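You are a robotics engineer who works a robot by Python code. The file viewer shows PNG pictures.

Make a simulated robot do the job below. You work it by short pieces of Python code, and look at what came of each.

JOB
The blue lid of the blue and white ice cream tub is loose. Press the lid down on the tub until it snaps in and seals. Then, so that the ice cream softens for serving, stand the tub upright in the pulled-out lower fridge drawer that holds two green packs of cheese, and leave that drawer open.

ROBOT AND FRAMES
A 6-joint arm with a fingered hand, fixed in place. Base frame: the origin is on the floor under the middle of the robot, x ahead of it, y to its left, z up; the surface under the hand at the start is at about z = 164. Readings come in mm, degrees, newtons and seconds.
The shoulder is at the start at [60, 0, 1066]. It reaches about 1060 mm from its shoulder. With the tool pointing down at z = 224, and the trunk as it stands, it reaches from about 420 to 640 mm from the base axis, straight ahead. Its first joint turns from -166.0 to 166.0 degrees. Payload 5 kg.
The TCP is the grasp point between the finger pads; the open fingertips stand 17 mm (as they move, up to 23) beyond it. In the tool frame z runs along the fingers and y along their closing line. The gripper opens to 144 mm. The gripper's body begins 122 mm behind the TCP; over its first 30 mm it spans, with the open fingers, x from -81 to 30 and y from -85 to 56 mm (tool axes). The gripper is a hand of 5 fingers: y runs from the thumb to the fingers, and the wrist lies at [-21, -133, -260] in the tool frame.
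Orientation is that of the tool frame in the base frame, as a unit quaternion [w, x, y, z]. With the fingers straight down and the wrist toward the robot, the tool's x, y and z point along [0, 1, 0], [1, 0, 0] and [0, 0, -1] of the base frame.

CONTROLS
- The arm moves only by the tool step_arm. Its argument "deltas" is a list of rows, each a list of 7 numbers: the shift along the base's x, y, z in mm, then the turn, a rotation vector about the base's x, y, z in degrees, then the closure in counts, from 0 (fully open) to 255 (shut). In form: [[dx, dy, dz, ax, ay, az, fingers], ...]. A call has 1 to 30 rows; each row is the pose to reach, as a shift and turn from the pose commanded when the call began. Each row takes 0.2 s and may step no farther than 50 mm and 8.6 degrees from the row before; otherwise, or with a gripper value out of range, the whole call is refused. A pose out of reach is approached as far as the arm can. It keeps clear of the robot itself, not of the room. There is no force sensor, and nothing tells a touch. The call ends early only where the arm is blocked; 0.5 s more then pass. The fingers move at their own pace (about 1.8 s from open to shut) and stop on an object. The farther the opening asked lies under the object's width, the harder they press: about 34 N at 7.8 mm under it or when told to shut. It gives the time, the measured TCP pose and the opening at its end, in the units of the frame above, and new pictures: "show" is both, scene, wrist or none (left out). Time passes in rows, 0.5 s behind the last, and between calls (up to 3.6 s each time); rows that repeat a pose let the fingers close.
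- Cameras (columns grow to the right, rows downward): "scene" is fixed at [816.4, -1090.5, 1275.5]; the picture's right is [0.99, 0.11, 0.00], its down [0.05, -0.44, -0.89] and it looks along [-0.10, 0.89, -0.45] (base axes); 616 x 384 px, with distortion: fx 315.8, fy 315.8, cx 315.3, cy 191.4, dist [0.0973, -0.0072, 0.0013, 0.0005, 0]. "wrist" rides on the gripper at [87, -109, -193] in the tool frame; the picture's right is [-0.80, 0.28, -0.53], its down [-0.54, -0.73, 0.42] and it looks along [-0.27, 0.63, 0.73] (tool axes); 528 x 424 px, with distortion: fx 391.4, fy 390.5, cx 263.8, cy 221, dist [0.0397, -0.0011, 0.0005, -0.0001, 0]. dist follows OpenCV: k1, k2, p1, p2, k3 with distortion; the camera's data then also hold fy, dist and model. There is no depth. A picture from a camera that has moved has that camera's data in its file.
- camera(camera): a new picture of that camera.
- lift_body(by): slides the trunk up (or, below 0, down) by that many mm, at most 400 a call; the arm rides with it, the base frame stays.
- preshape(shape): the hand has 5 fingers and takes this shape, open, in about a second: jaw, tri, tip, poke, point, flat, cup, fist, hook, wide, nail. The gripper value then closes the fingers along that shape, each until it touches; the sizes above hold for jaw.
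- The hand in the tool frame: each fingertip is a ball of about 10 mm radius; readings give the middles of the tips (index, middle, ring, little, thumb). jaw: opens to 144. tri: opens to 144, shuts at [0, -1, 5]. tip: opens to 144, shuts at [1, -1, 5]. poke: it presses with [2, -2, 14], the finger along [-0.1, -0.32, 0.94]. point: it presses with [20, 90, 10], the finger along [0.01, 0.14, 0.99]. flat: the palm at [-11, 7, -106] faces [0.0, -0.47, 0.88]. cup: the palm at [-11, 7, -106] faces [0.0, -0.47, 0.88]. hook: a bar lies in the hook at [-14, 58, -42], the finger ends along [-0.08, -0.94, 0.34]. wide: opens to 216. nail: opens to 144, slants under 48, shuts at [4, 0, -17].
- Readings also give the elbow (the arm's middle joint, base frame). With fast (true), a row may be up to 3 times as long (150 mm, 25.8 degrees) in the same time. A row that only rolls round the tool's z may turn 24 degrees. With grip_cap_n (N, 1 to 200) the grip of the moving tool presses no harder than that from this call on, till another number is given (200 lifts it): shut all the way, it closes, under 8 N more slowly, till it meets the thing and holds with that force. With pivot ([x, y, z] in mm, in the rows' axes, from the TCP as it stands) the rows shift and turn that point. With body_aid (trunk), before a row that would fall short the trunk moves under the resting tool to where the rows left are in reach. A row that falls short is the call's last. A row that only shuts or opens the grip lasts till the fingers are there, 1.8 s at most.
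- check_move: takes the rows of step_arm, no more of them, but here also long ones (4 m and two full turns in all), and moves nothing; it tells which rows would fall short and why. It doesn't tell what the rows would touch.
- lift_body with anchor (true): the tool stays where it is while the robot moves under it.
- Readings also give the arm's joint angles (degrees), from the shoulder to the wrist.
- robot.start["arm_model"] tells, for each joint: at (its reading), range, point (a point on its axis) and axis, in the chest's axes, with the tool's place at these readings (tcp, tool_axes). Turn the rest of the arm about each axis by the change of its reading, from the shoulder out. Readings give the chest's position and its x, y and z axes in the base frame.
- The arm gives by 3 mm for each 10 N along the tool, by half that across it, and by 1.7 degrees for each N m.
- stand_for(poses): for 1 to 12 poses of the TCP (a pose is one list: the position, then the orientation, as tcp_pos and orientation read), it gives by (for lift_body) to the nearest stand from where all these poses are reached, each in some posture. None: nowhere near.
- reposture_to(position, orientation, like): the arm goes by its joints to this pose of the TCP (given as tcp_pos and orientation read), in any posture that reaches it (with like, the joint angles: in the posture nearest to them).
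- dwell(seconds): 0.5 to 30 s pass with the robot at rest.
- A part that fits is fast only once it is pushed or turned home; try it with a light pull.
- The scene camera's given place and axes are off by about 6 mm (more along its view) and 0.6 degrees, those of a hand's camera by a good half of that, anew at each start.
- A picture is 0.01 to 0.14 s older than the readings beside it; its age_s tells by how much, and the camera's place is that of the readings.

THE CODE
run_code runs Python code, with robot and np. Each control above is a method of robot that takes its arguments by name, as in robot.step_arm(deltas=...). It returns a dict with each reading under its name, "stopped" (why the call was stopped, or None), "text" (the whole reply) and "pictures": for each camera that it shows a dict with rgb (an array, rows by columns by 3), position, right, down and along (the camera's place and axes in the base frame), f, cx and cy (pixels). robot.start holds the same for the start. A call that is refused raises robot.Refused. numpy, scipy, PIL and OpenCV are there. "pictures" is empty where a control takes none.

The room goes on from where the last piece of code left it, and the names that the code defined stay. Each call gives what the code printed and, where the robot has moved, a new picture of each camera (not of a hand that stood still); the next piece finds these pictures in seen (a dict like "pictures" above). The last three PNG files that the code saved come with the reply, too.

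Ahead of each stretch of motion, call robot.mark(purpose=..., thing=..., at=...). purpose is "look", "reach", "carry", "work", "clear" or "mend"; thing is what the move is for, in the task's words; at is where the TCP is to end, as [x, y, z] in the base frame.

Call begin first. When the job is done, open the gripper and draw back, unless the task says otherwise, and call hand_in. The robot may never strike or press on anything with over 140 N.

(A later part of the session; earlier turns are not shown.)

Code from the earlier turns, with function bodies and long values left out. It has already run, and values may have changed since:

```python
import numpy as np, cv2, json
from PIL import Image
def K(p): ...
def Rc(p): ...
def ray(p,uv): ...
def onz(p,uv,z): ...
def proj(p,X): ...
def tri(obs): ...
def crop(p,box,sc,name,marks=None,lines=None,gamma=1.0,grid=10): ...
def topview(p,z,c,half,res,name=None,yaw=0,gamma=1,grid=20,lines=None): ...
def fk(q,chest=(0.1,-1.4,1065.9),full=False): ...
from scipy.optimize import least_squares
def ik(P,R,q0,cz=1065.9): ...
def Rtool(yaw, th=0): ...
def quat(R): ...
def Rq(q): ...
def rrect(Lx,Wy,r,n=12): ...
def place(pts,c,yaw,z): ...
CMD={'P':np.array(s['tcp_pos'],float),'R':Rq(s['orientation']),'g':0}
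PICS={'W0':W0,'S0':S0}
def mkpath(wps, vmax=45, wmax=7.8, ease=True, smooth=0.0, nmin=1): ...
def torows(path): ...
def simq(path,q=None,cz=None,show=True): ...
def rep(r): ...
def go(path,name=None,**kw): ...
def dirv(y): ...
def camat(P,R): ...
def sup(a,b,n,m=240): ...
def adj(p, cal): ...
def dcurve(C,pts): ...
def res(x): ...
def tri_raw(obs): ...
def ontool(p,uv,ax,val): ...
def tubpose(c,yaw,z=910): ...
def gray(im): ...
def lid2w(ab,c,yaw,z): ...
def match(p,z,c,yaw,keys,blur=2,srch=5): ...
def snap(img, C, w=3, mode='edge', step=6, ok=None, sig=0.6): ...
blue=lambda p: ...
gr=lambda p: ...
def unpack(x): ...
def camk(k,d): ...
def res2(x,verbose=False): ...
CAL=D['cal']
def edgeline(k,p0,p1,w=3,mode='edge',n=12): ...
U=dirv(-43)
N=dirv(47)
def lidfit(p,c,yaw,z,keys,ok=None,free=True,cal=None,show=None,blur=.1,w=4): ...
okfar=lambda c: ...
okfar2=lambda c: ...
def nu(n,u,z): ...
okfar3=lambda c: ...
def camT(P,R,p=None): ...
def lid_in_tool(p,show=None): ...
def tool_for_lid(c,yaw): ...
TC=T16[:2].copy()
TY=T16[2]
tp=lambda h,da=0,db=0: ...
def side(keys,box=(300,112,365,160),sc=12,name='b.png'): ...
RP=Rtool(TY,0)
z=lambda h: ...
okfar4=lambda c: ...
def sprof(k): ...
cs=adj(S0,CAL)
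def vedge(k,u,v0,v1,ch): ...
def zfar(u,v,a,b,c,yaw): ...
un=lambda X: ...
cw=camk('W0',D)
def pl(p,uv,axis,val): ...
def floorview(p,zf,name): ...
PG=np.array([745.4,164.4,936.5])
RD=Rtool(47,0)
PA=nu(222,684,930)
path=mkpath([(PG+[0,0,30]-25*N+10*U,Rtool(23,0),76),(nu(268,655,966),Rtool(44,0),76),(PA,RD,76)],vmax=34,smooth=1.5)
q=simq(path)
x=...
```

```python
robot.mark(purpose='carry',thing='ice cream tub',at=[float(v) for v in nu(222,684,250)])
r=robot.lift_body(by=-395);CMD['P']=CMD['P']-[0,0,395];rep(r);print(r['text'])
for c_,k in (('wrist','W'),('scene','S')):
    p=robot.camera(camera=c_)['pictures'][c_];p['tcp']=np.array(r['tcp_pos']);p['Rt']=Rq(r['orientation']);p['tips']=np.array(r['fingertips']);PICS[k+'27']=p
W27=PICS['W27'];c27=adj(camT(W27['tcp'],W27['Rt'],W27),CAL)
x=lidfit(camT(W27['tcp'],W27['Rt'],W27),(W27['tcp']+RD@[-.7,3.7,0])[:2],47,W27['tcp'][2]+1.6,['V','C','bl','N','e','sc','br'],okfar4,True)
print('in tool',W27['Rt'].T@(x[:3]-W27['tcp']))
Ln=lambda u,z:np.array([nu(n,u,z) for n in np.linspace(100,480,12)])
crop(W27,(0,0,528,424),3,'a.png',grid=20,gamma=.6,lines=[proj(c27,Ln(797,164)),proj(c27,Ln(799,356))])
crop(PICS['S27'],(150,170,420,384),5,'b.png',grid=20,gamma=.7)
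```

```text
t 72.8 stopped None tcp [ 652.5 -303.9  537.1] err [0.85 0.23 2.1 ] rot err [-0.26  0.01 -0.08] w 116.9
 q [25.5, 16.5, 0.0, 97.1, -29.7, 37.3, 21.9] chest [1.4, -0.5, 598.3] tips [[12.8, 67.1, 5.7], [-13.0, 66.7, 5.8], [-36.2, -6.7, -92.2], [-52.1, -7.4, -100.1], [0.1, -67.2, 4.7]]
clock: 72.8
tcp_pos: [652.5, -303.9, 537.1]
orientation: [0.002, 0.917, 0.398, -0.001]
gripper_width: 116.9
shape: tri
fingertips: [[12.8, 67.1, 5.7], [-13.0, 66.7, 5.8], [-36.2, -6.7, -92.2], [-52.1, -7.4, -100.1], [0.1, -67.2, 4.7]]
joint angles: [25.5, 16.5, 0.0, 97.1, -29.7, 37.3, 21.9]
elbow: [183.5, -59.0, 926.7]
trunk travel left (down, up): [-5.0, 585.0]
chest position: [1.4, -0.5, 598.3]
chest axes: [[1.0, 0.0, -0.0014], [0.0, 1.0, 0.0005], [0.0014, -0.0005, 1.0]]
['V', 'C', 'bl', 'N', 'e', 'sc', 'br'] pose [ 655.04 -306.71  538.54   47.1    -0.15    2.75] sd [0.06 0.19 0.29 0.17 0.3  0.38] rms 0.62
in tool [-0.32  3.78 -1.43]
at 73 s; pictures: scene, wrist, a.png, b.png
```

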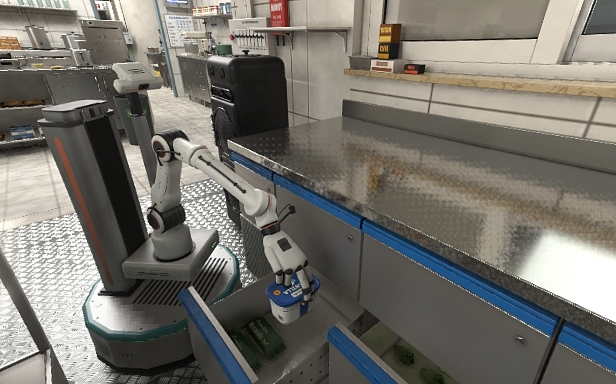

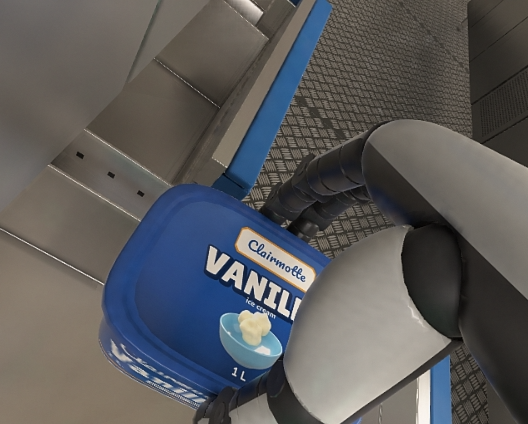

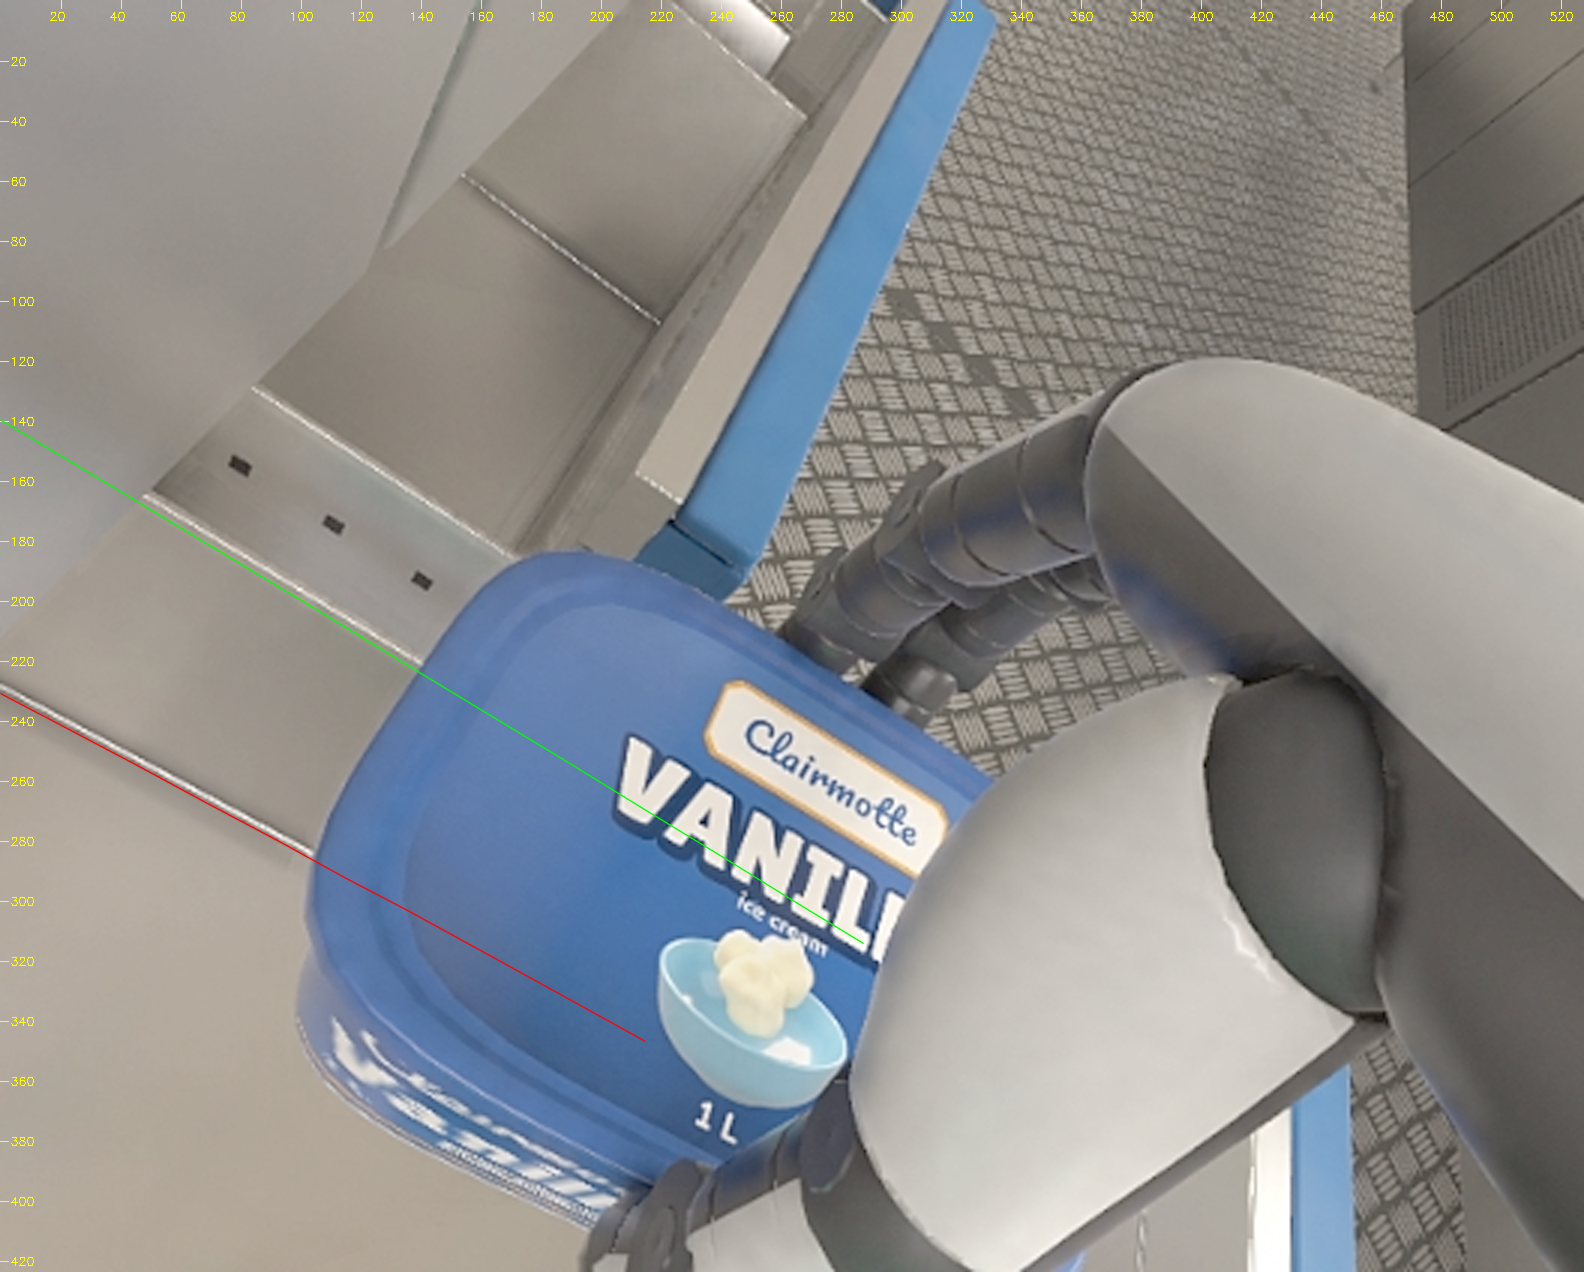

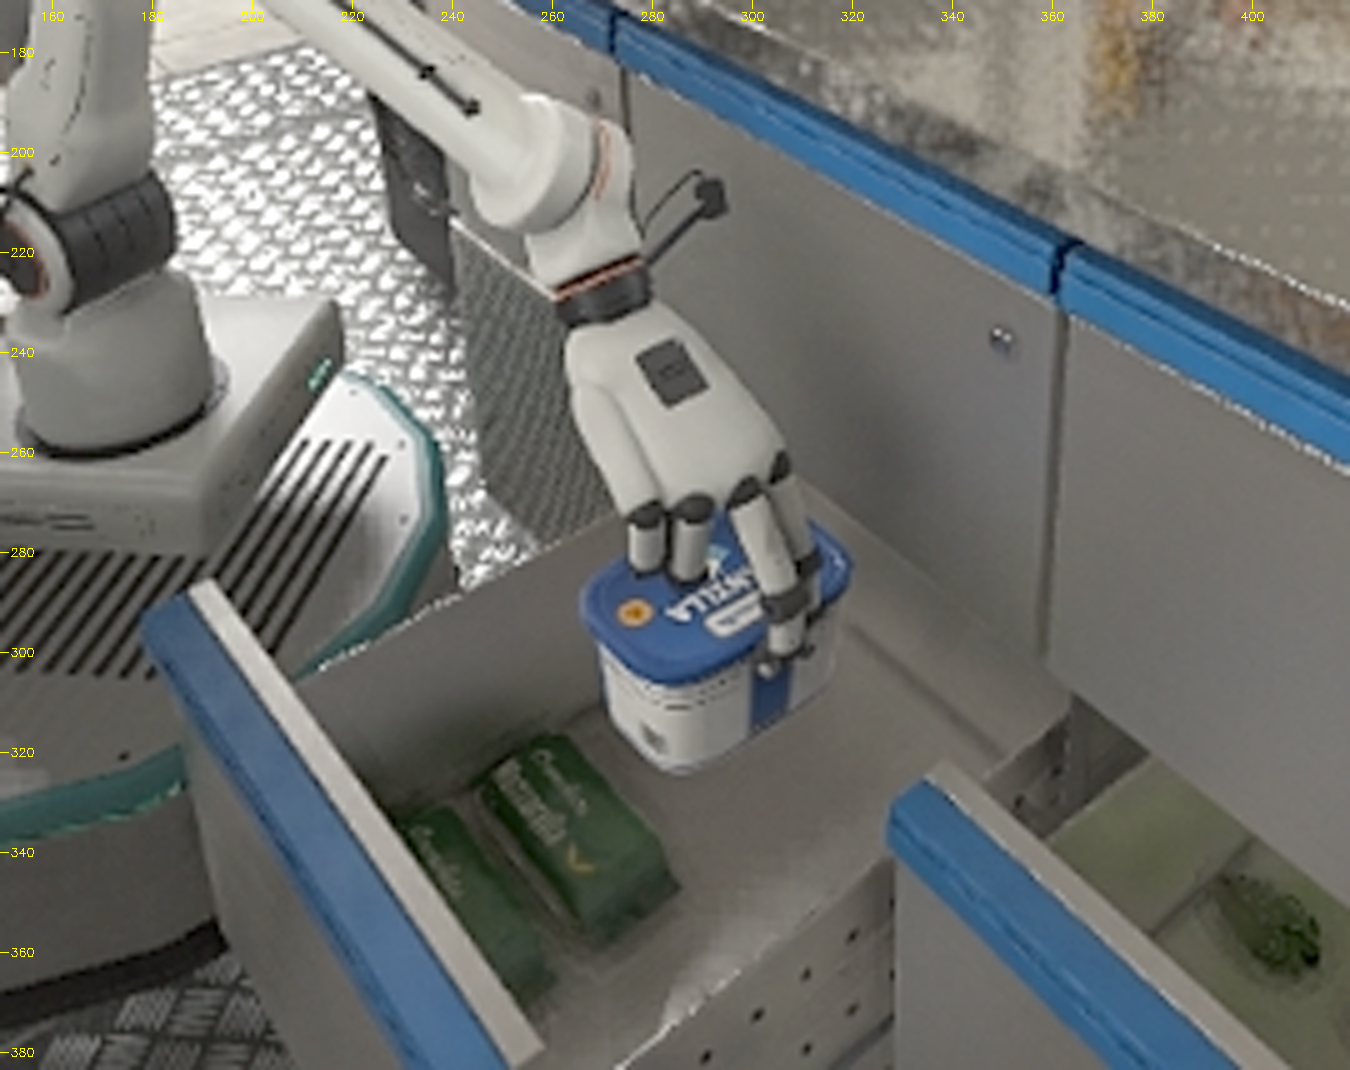

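```python
c26=adj(camT(PICS['W26']['tcp'],PICS['W26']['Rt'],PICS['W26']),CAL)
def linefit(items):
    o=least_squares(lambda x:np.concatenate([dcurve(proj(p,Ln(x[0],x[1])),E) for p,E in items]),[798,200.]);return o.x,np.sqrt(np.mean(o.fun**2))
Ln=lambda u,z:np.array([nu(n,u,z) for n in np.linspace(0,500,30)])
print('crease',linefit([(c27,edgeline('W27',(6,232),(98,281),4,'ridge')),(c26,edgeline('W26',(12,320),(110,367),4,'ridge')),(cw,edgeline('W0',(114,265),(157,400),3,'ridge'))]))
print('wall top',linefit([(c27,edgeline('W27',(52,167),(136,218),4,'ridge')),(c26,edgeline('W26',(30,294),(92,324),4,'ridge')),(cw,edgeline('W0',(140,258),(160,314),3,'ridge')),(cs,edgeline('S0',(277,381),(326,342.5),3,'ridge'))]))
print(un(W27['tcp']),un(CMD['P']))
```

```text
crease (array([796.93, 169.74]), np.float64(0.6662482343025045))
wall top (array([800.36, 359.21]), np.float64(0.4220280539871567))
[[684. 223. 537.]] [[684. 222. 535.]]
at 73 s; pictures: none, as the robot has not moved
```

```python
CMD['P']=CMD['P']+[0,0,1.3]
RF=Rtool(47,3.0)     # nose up, to level the tub
PF=nu(226,683,256)
zs=[522,495,465,435,405,377,351,328,308,291,277,267,260,256]
P0=CMD['P'].copy();path=[]
for i,h in enumerate(zs):
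    f=min(1,(i+1)/7);P=P0+(PF-P0)*f;P[2]=h
    path.append((P,Rtool(47,3.0*f),76))
simq(path)
ck=robot.check_move(deltas=torows(path));print(ck['text'])
if 'every row is in reach' in ck['text']:
    robot.mark(purpose='carry',thing='ice cream tub',at=[float(v) for v in nu(226,683,250)])
    r=go(path,'28')
    W28=PICS['W28']
    crop(W28,(0,0,528,424),3,'a.png',grid=20,gamma=.6)
    crop(PICS['S28'],(200,240,380,384),8,'b.png',grid=20,gamma=.6)
    x=lidfit(camT(W28['tcp'],W28['Rt'],W28),(W28['tcp']+RF@[-.4,3.7,0])[:2],47,W28['tcp'][2]+1.6,['V','C','bl','N','e','sc','br'],okfar4,True)
    print('in tool',W28['Rt'].T@(x[:3]-W28['tcp']))
```

```text
[ 652. -304.  522.] [ 26.  18.   0.  98. -29.  35.  23.] 0.0 elbow [189. -63. 924.]
[ 652. -303.  495.] [ 26.  19.   0. 100. -30.  31.  26.] 0.0 elbow [197. -67. 920.]
[ 653. -303.  465.] [ 26.  21.   0. 102. -31.  27.  31.] 0.0 elbow [207. -72. 915.]
[ 653. -302.  435.] [ 26.  23.   0. 103. -33.  22.  35.] 0.0 elbow [218. -78. 908.]
[ 653. -302.  405.] [ 26.  26.   0. 104. -37.  18.  42.] 0.0 elbow [230. -85. 899.]
[ 653. -301.  377.] [ 26.  29.   0. 105. -43.  15.  49.] 0.0 elbow [242. -91. 890.]
[ 654. -301.  351.] [ 26.  31.   0. 105. -51.  12.  59.] 0.0 elbow [254. -97. 881.]
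[ 654. -301.  328.] [ 26.  34.   0. 105. -62.  10.  72.] 0.0 elbow [ 265. -103.  871.]
[ 654. -301.  308.] [ 26.  36.   0. 105. -75.   9.  85.] 0.0 elbow [ 274. -107.  862.]
[ 654. -301.  291.] [ 26.  38.   0. 105. -87.   9.  98.] 0.0 elbow [ 282. -111.  853.]
[ 654. -301.  277.] [ 26.  40.   0. 105. -97.   9. 108.] 0.0 elbow [ 289. -115.  846.]
[ 654. -301.  267.] [  26.   41.    0.  104. -104.    9.  115.] 0.0 elbow [ 294. -117.  840.]
[ 654. -301.  260.] [  26.   42.    0.  104. -109.    9.  120.] 0.0 elbow [ 297. -119.  836.]
[ 654. -301.  256.] [  26.   42.    0.  104. -112.    9.  122.] 0.0 elbow [ 299. -120.  834.]
every row is in reach
fingertips at the last pose, as now bent (base frame): [[711.0, -337.0, 251.0], [693.0, -356.0, 249.0], [620.0, -326.0, 347.0], [608.0, -337.0, 353.0], [604.0, -255.0, 251.0]]
t 76.7 stopped None tcp [ 652.3 -302.   257.4] err [-1.35 -1.48  1.4 ] rot err [0.02 0.38 0.19] w 116.2
 q [26.6, 42.0, 0.0, 104.0, -109.4, 8.9, 119.9] chest [1.5, -0.6, 598.2] tips [[11.8, 68.0, 6.3], [-13.6, 66.0, 5.0], [-36.0, -6.2, -93.8], [-52.1, -7.4, -100.1], [0.1, -67.2, 4.7]]
['V', 'C', 'bl', 'N', 'e', 'sc', 'br'] pose [ 654.75 -305.18  258.96   47.12   -0.44    2.65] sd [0.07 0.19 0.31 0.16 0.29 0.35] rms 0.54
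in tool [-0.59  3.95 -1.61]
at 77 s; pictures: scene, wrist, a.png, b.png
```

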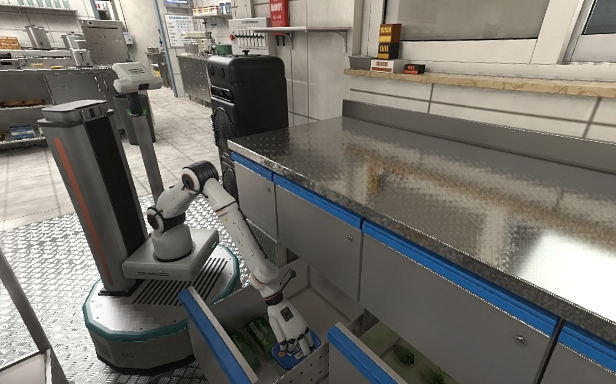

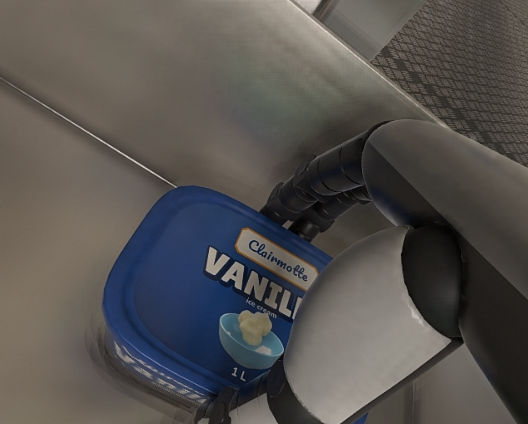

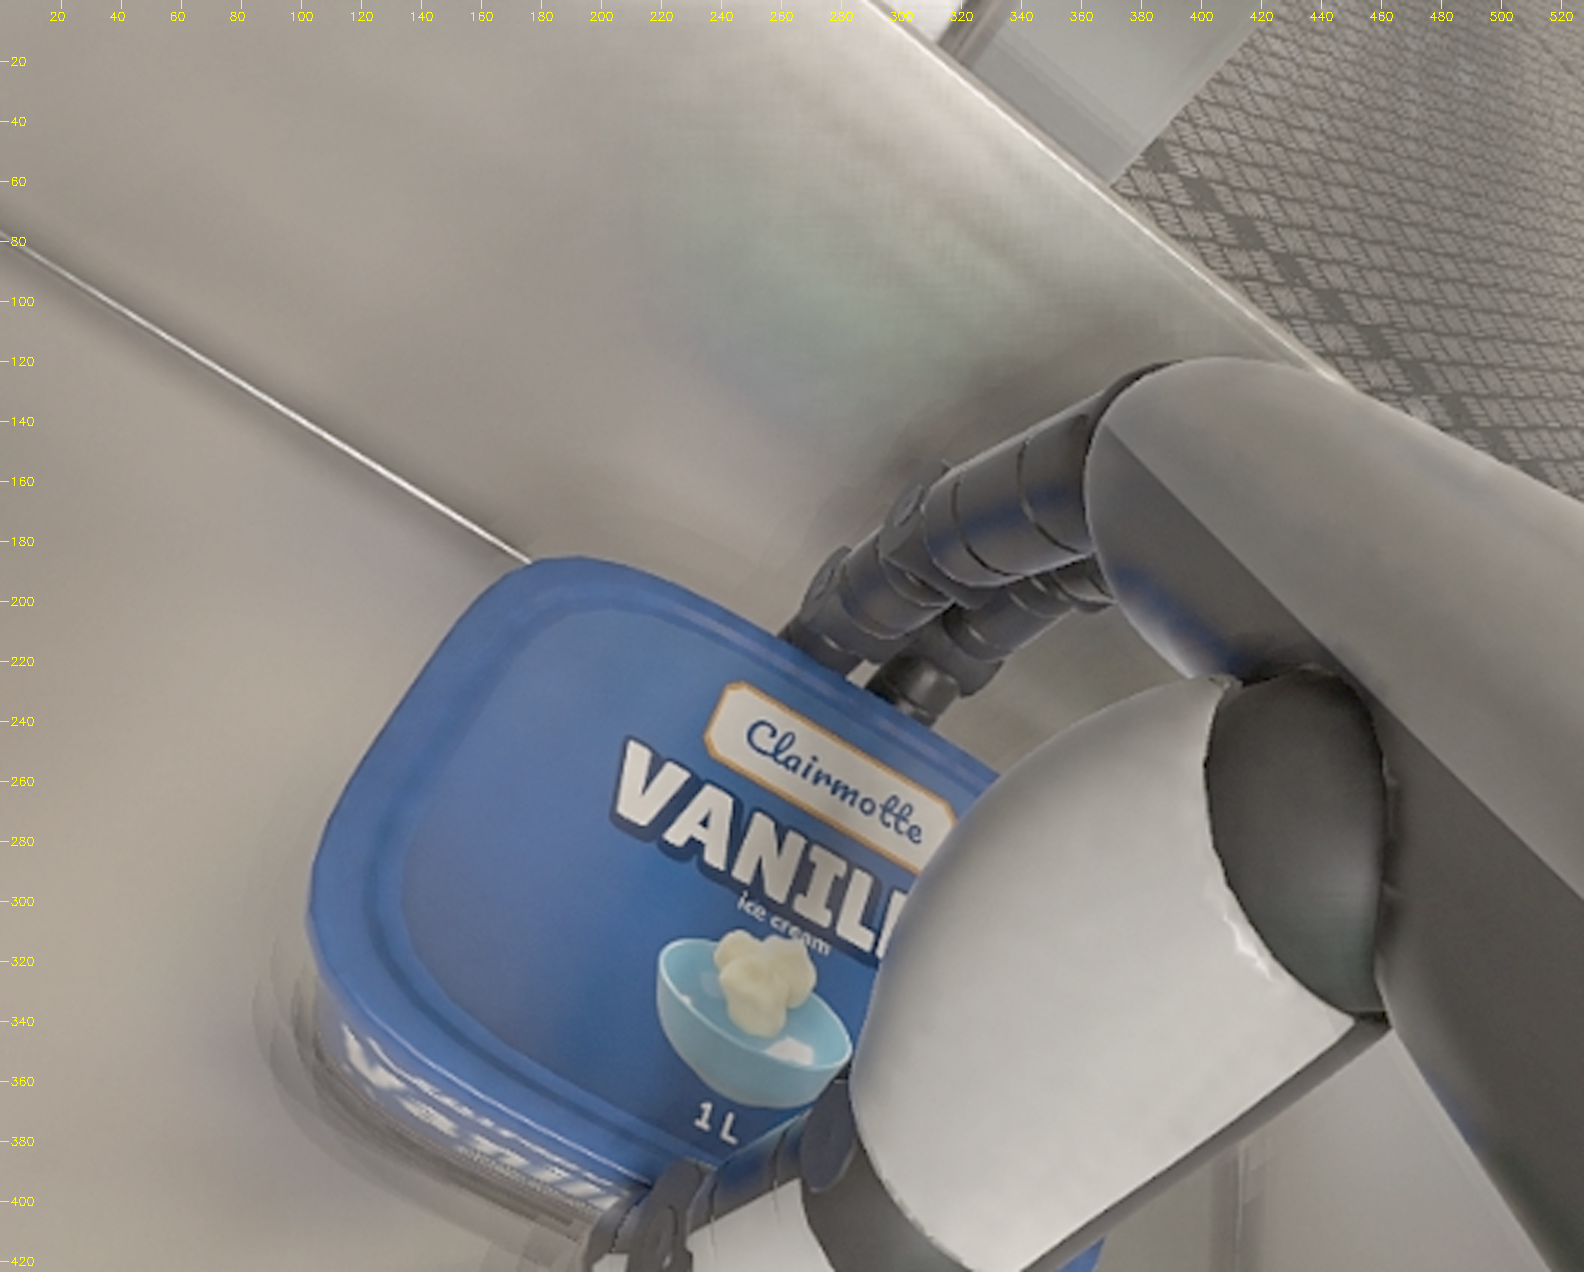

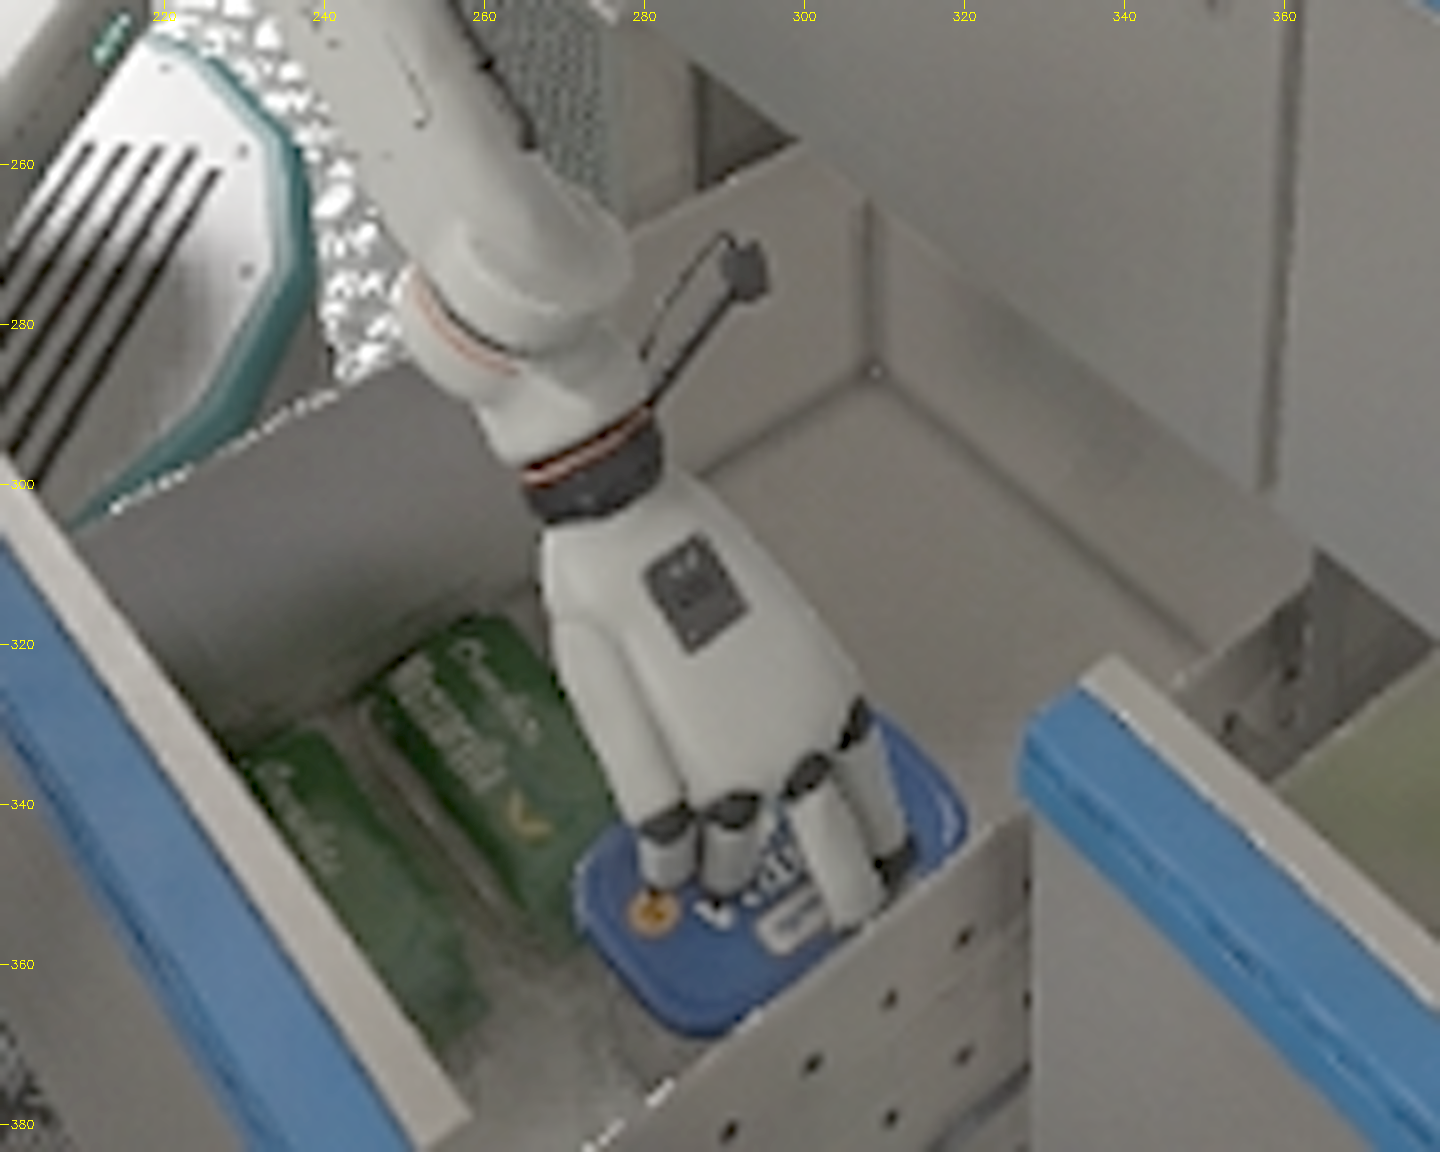

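```python
path=[(PF+[0,0,d],RF,76) for d in (-3,-5.5,-7.5)]
robot.mark(purpose='carry',thing='ice cream tub',at=[float(v) for v in path[-1][0]])
r=go(path,'29')
W29=PICS['W29']
x=lidfit(camT(W29['tcp'],W29['Rt'],W29),(W29['tcp']+RF@[-.4,3.7,0])[:2],47,W29['tcp'][2]+1.6,['V','C','bl','N','e','sc','br'],okfar4,True,show='a.png')
print('in tool',W29['Rt'].T@(x[:3]-W29['tcp']))
```

```text
t 77.6 stopped None tcp [ 653.1 -300.9  250.4] err [-0.55 -0.38  1.9 ] rot err [0.28 0.37 0.19] w 116.3
 q [26.7, 42.8, 0.0, 103.7, -112.7, 8.9, 123.3] chest [1.4, -0.5, 598.4] tips [[11.8, 68.0, 6.3], [-12.4, 66.8, 6.5], [-36.0, -6.2, -93.8], [-52.1, -7.4, -100.1], [0.1, -67.2, 4.7]]
['V', 'C', 'bl', 'N', 'e', 'sc', 'br'] pose [ 655.5  -304.39  252.27   47.5    -0.05    0.13] sd [0.07 0.18 0.29 0.14 0.27 0.27] rms 0.45
in tool [-0.83  4.12 -1.95]
at 78 s; pictures: scene, wrist, a.png
```

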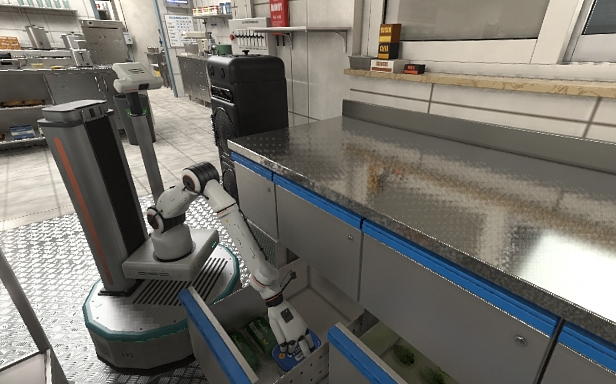

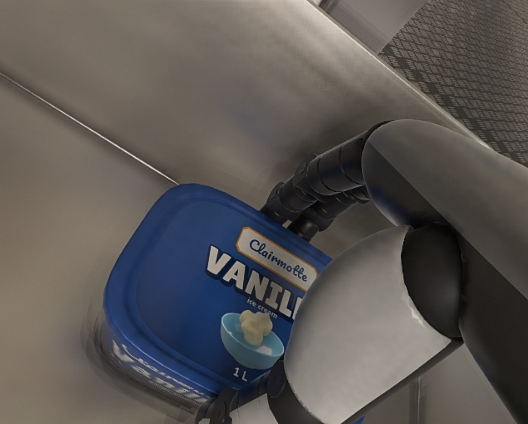

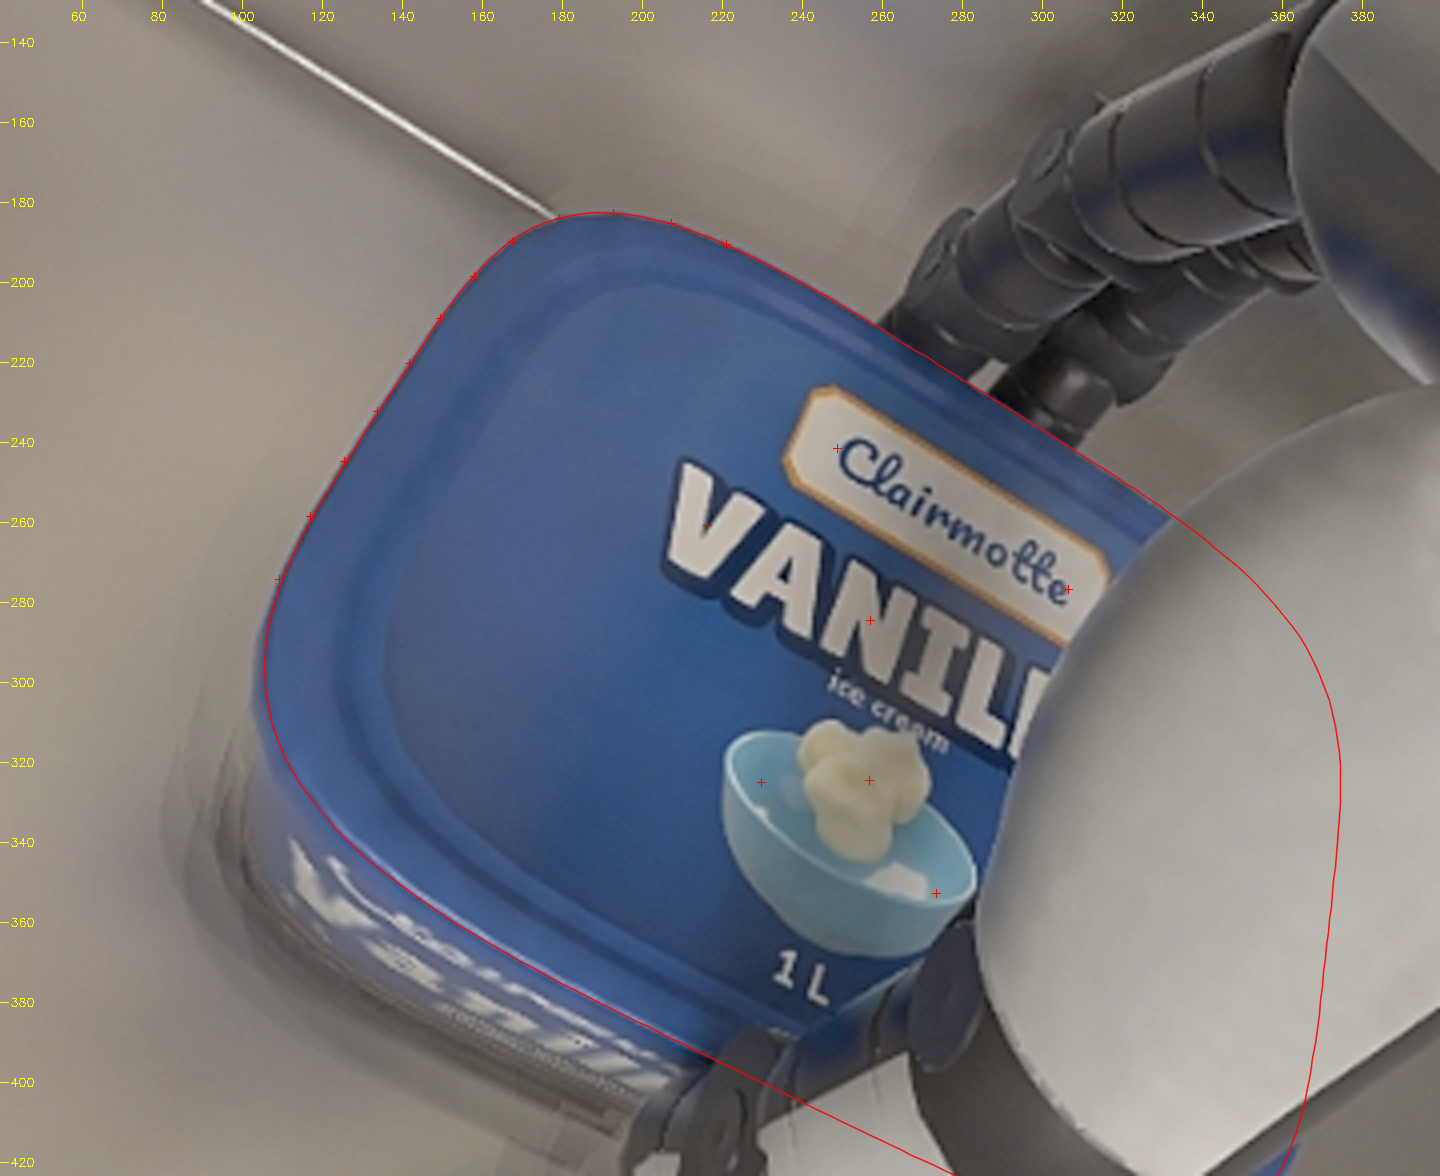

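```python
P0=CMD['P'].copy()
path=[(P0,RF,22)]
for h,du,dn,g,th in ((6,0,0,22,3),(20,0,0,22,3),(42,0,0,22,2.5),(68,-2,-2,18,2),(98,-6,-5,10,1.5),(132,-12,-9,0,1),(170,-19,-14,0,.5),(210,-27,-19,0,0),(250,-35,-24,0,0),(285,-42,-29,0,0),(305,-46,-32,0,0)):
    path.append((P0+[0,0,h]+du*U+dn*N,Rtool(47,th),g))
ck=robot.check_move(deltas=torows(path));print(ck['text'])
if 'every row is in reach' in ck['text']:
    robot.mark(purpose='clear',thing='ice cream tub',at=[float(v) for v in path[-1][0]])
    r=go(path,'30')
    crop(PICS['W30'],(0,0,528,424),3,'a.png',grid=20,gamma=.6)
    box=(170,240,380,384)
    ims=[cv2.resize((255*(PICS[k]['rgb'][box[1]:box[3],box[0]:box[2]]/255.)**.65).astype(np.uint8),None,fx=4.5,fy=4.5,interpolation=cv2.INTER_CUBIC) for k in ('S0','S30')]
    Image.fromarray(np.hstack(ims)).save('b.png')
```

```text
every row is in reach
fingertips at the last pose, as now bent (base frame): [[655.0, -330.0, 548.0], [638.0, -347.0, 548.0], [569.0, -315.0, 647.0], [556.0, -325.0, 654.0], [548.0, -247.0, 549.0]]
t 81.3 stopped None tcp [ 598.9 -292.6  554.7] err [ 0.72 -0.05  1.2 ] rot err [ 0.05 -0.11  0.03] w 144.1
 q [27.1, 7.5, 0.0, 106.1, -27.5, 36.6, 19.1] chest [1.1, -0.4, 598.2] tips [[13.9, 82.0, 3.8], [-11.9, 81.6, 5.8], [-35.1, -9.9, -77.7], [-51.8, -12.2, -86.6], [-0.1, -83.0, 3.0]]
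at 81 s; pictures: scene, wrist, a.png, b.png
```

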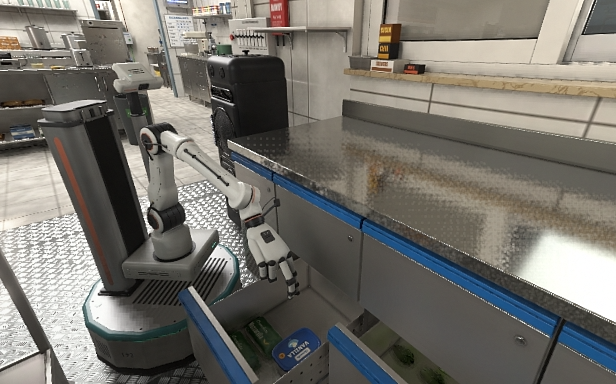

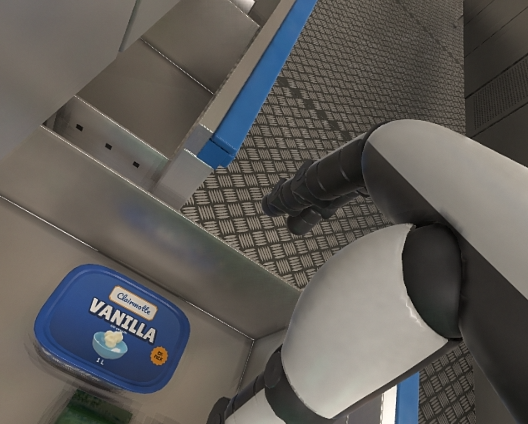

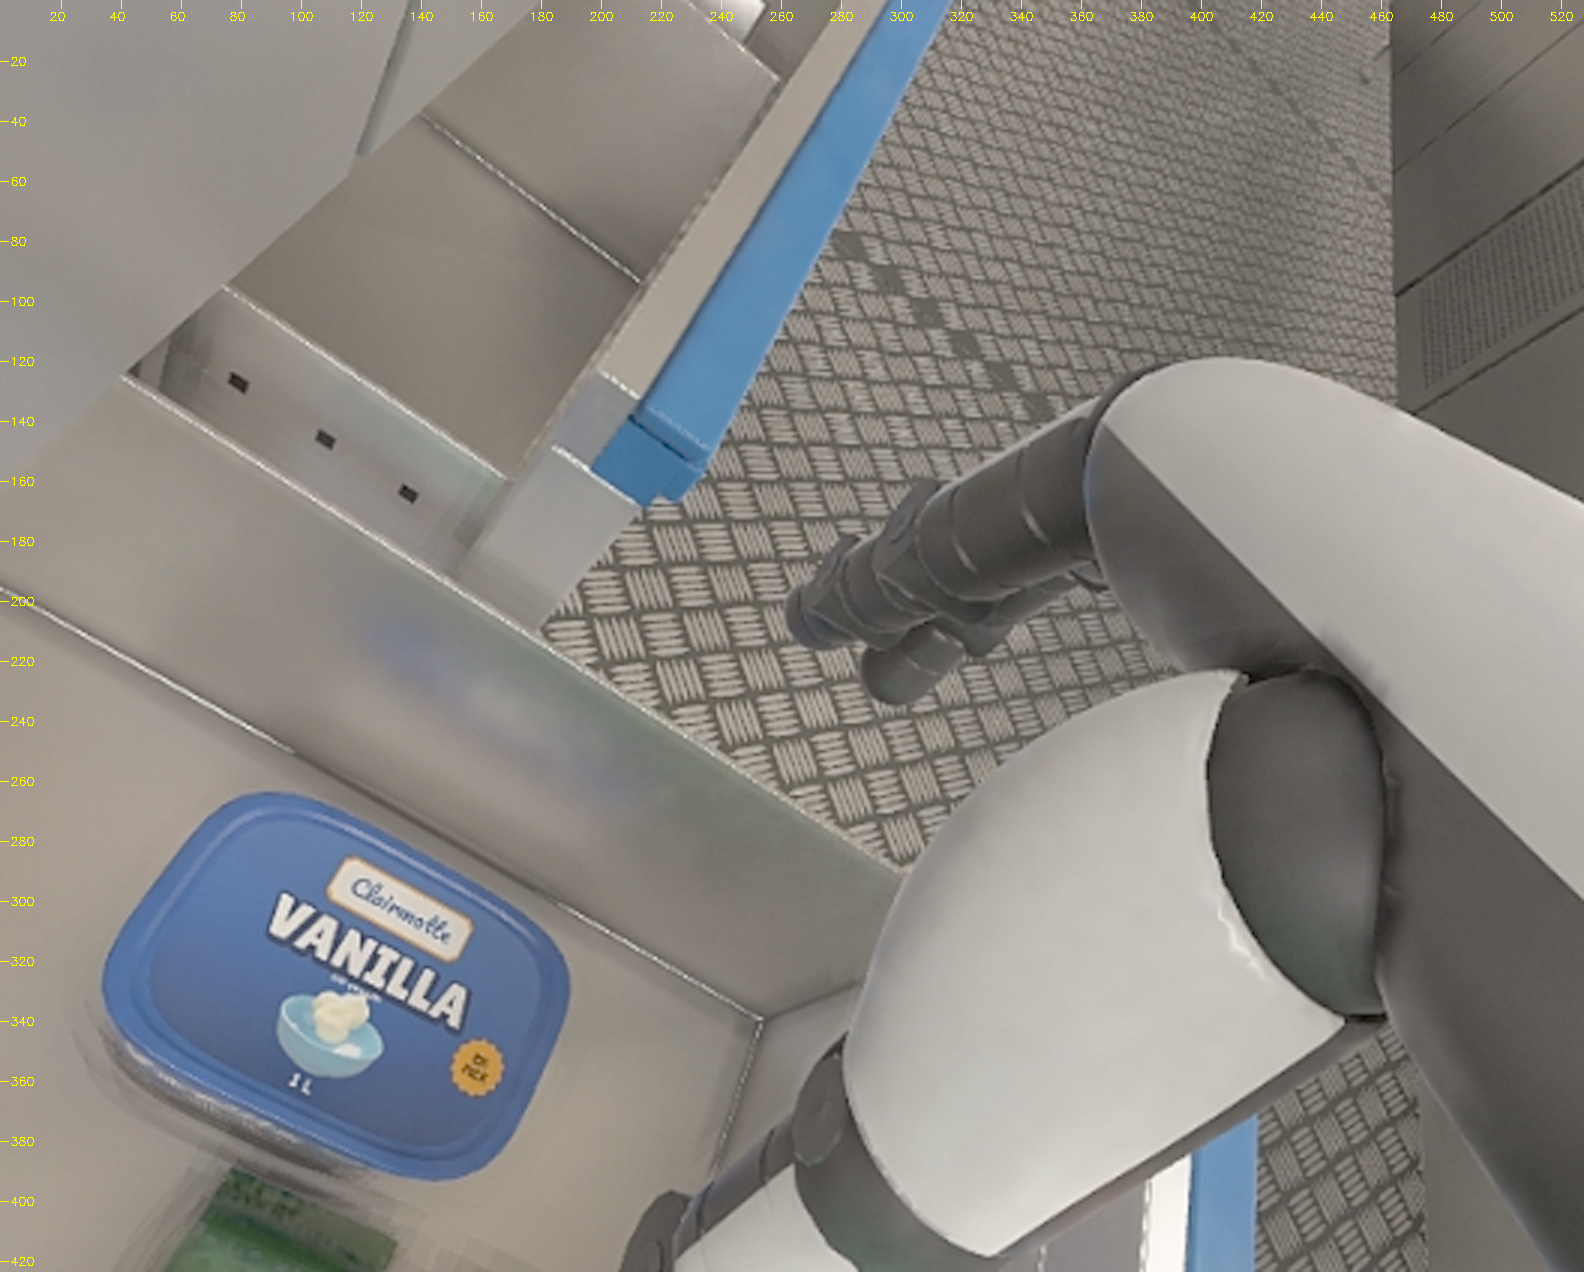

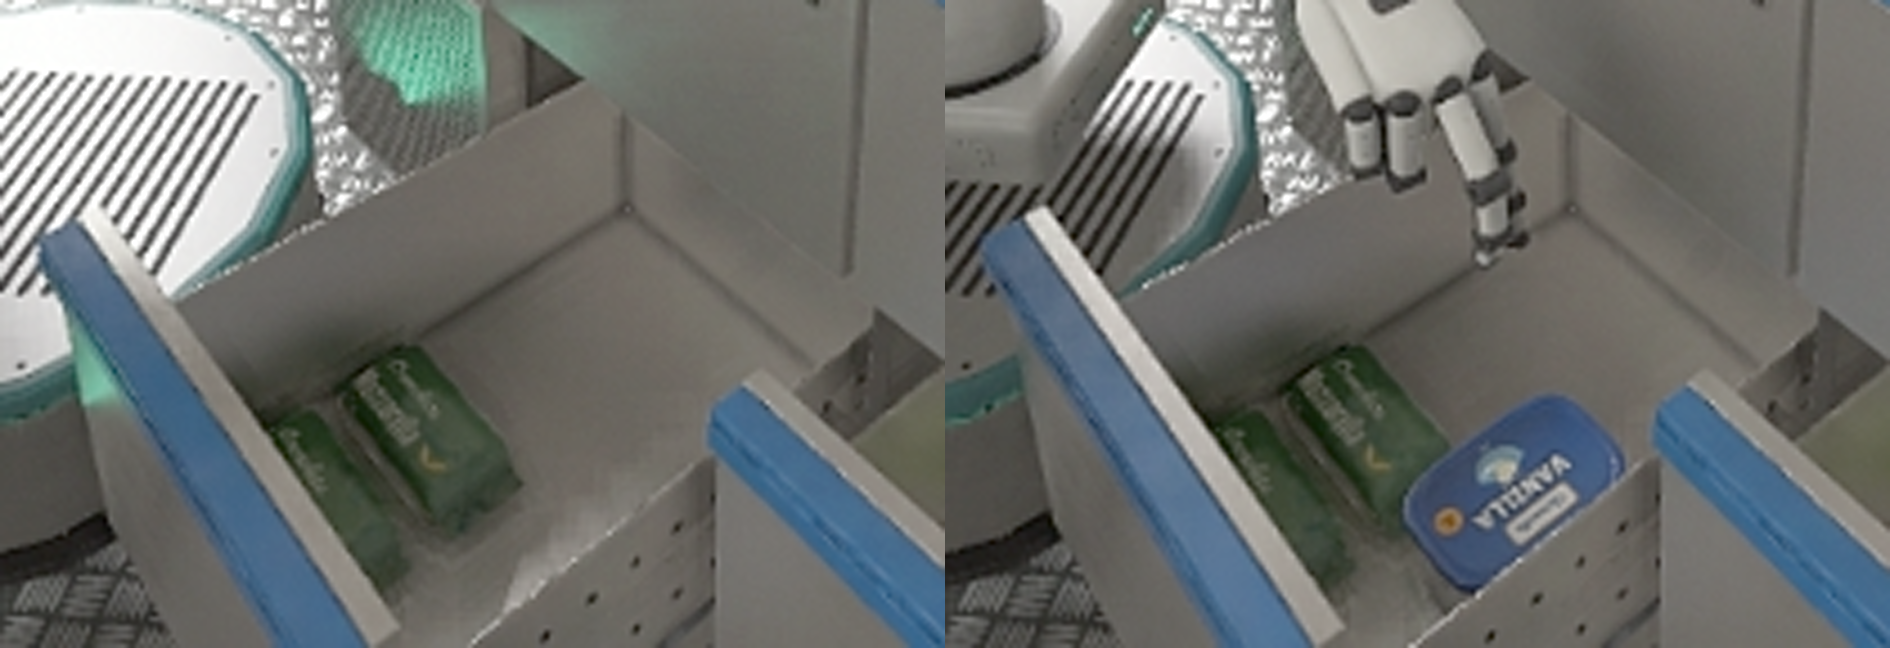

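Request:
hand_in()

```text
Handed in.
```

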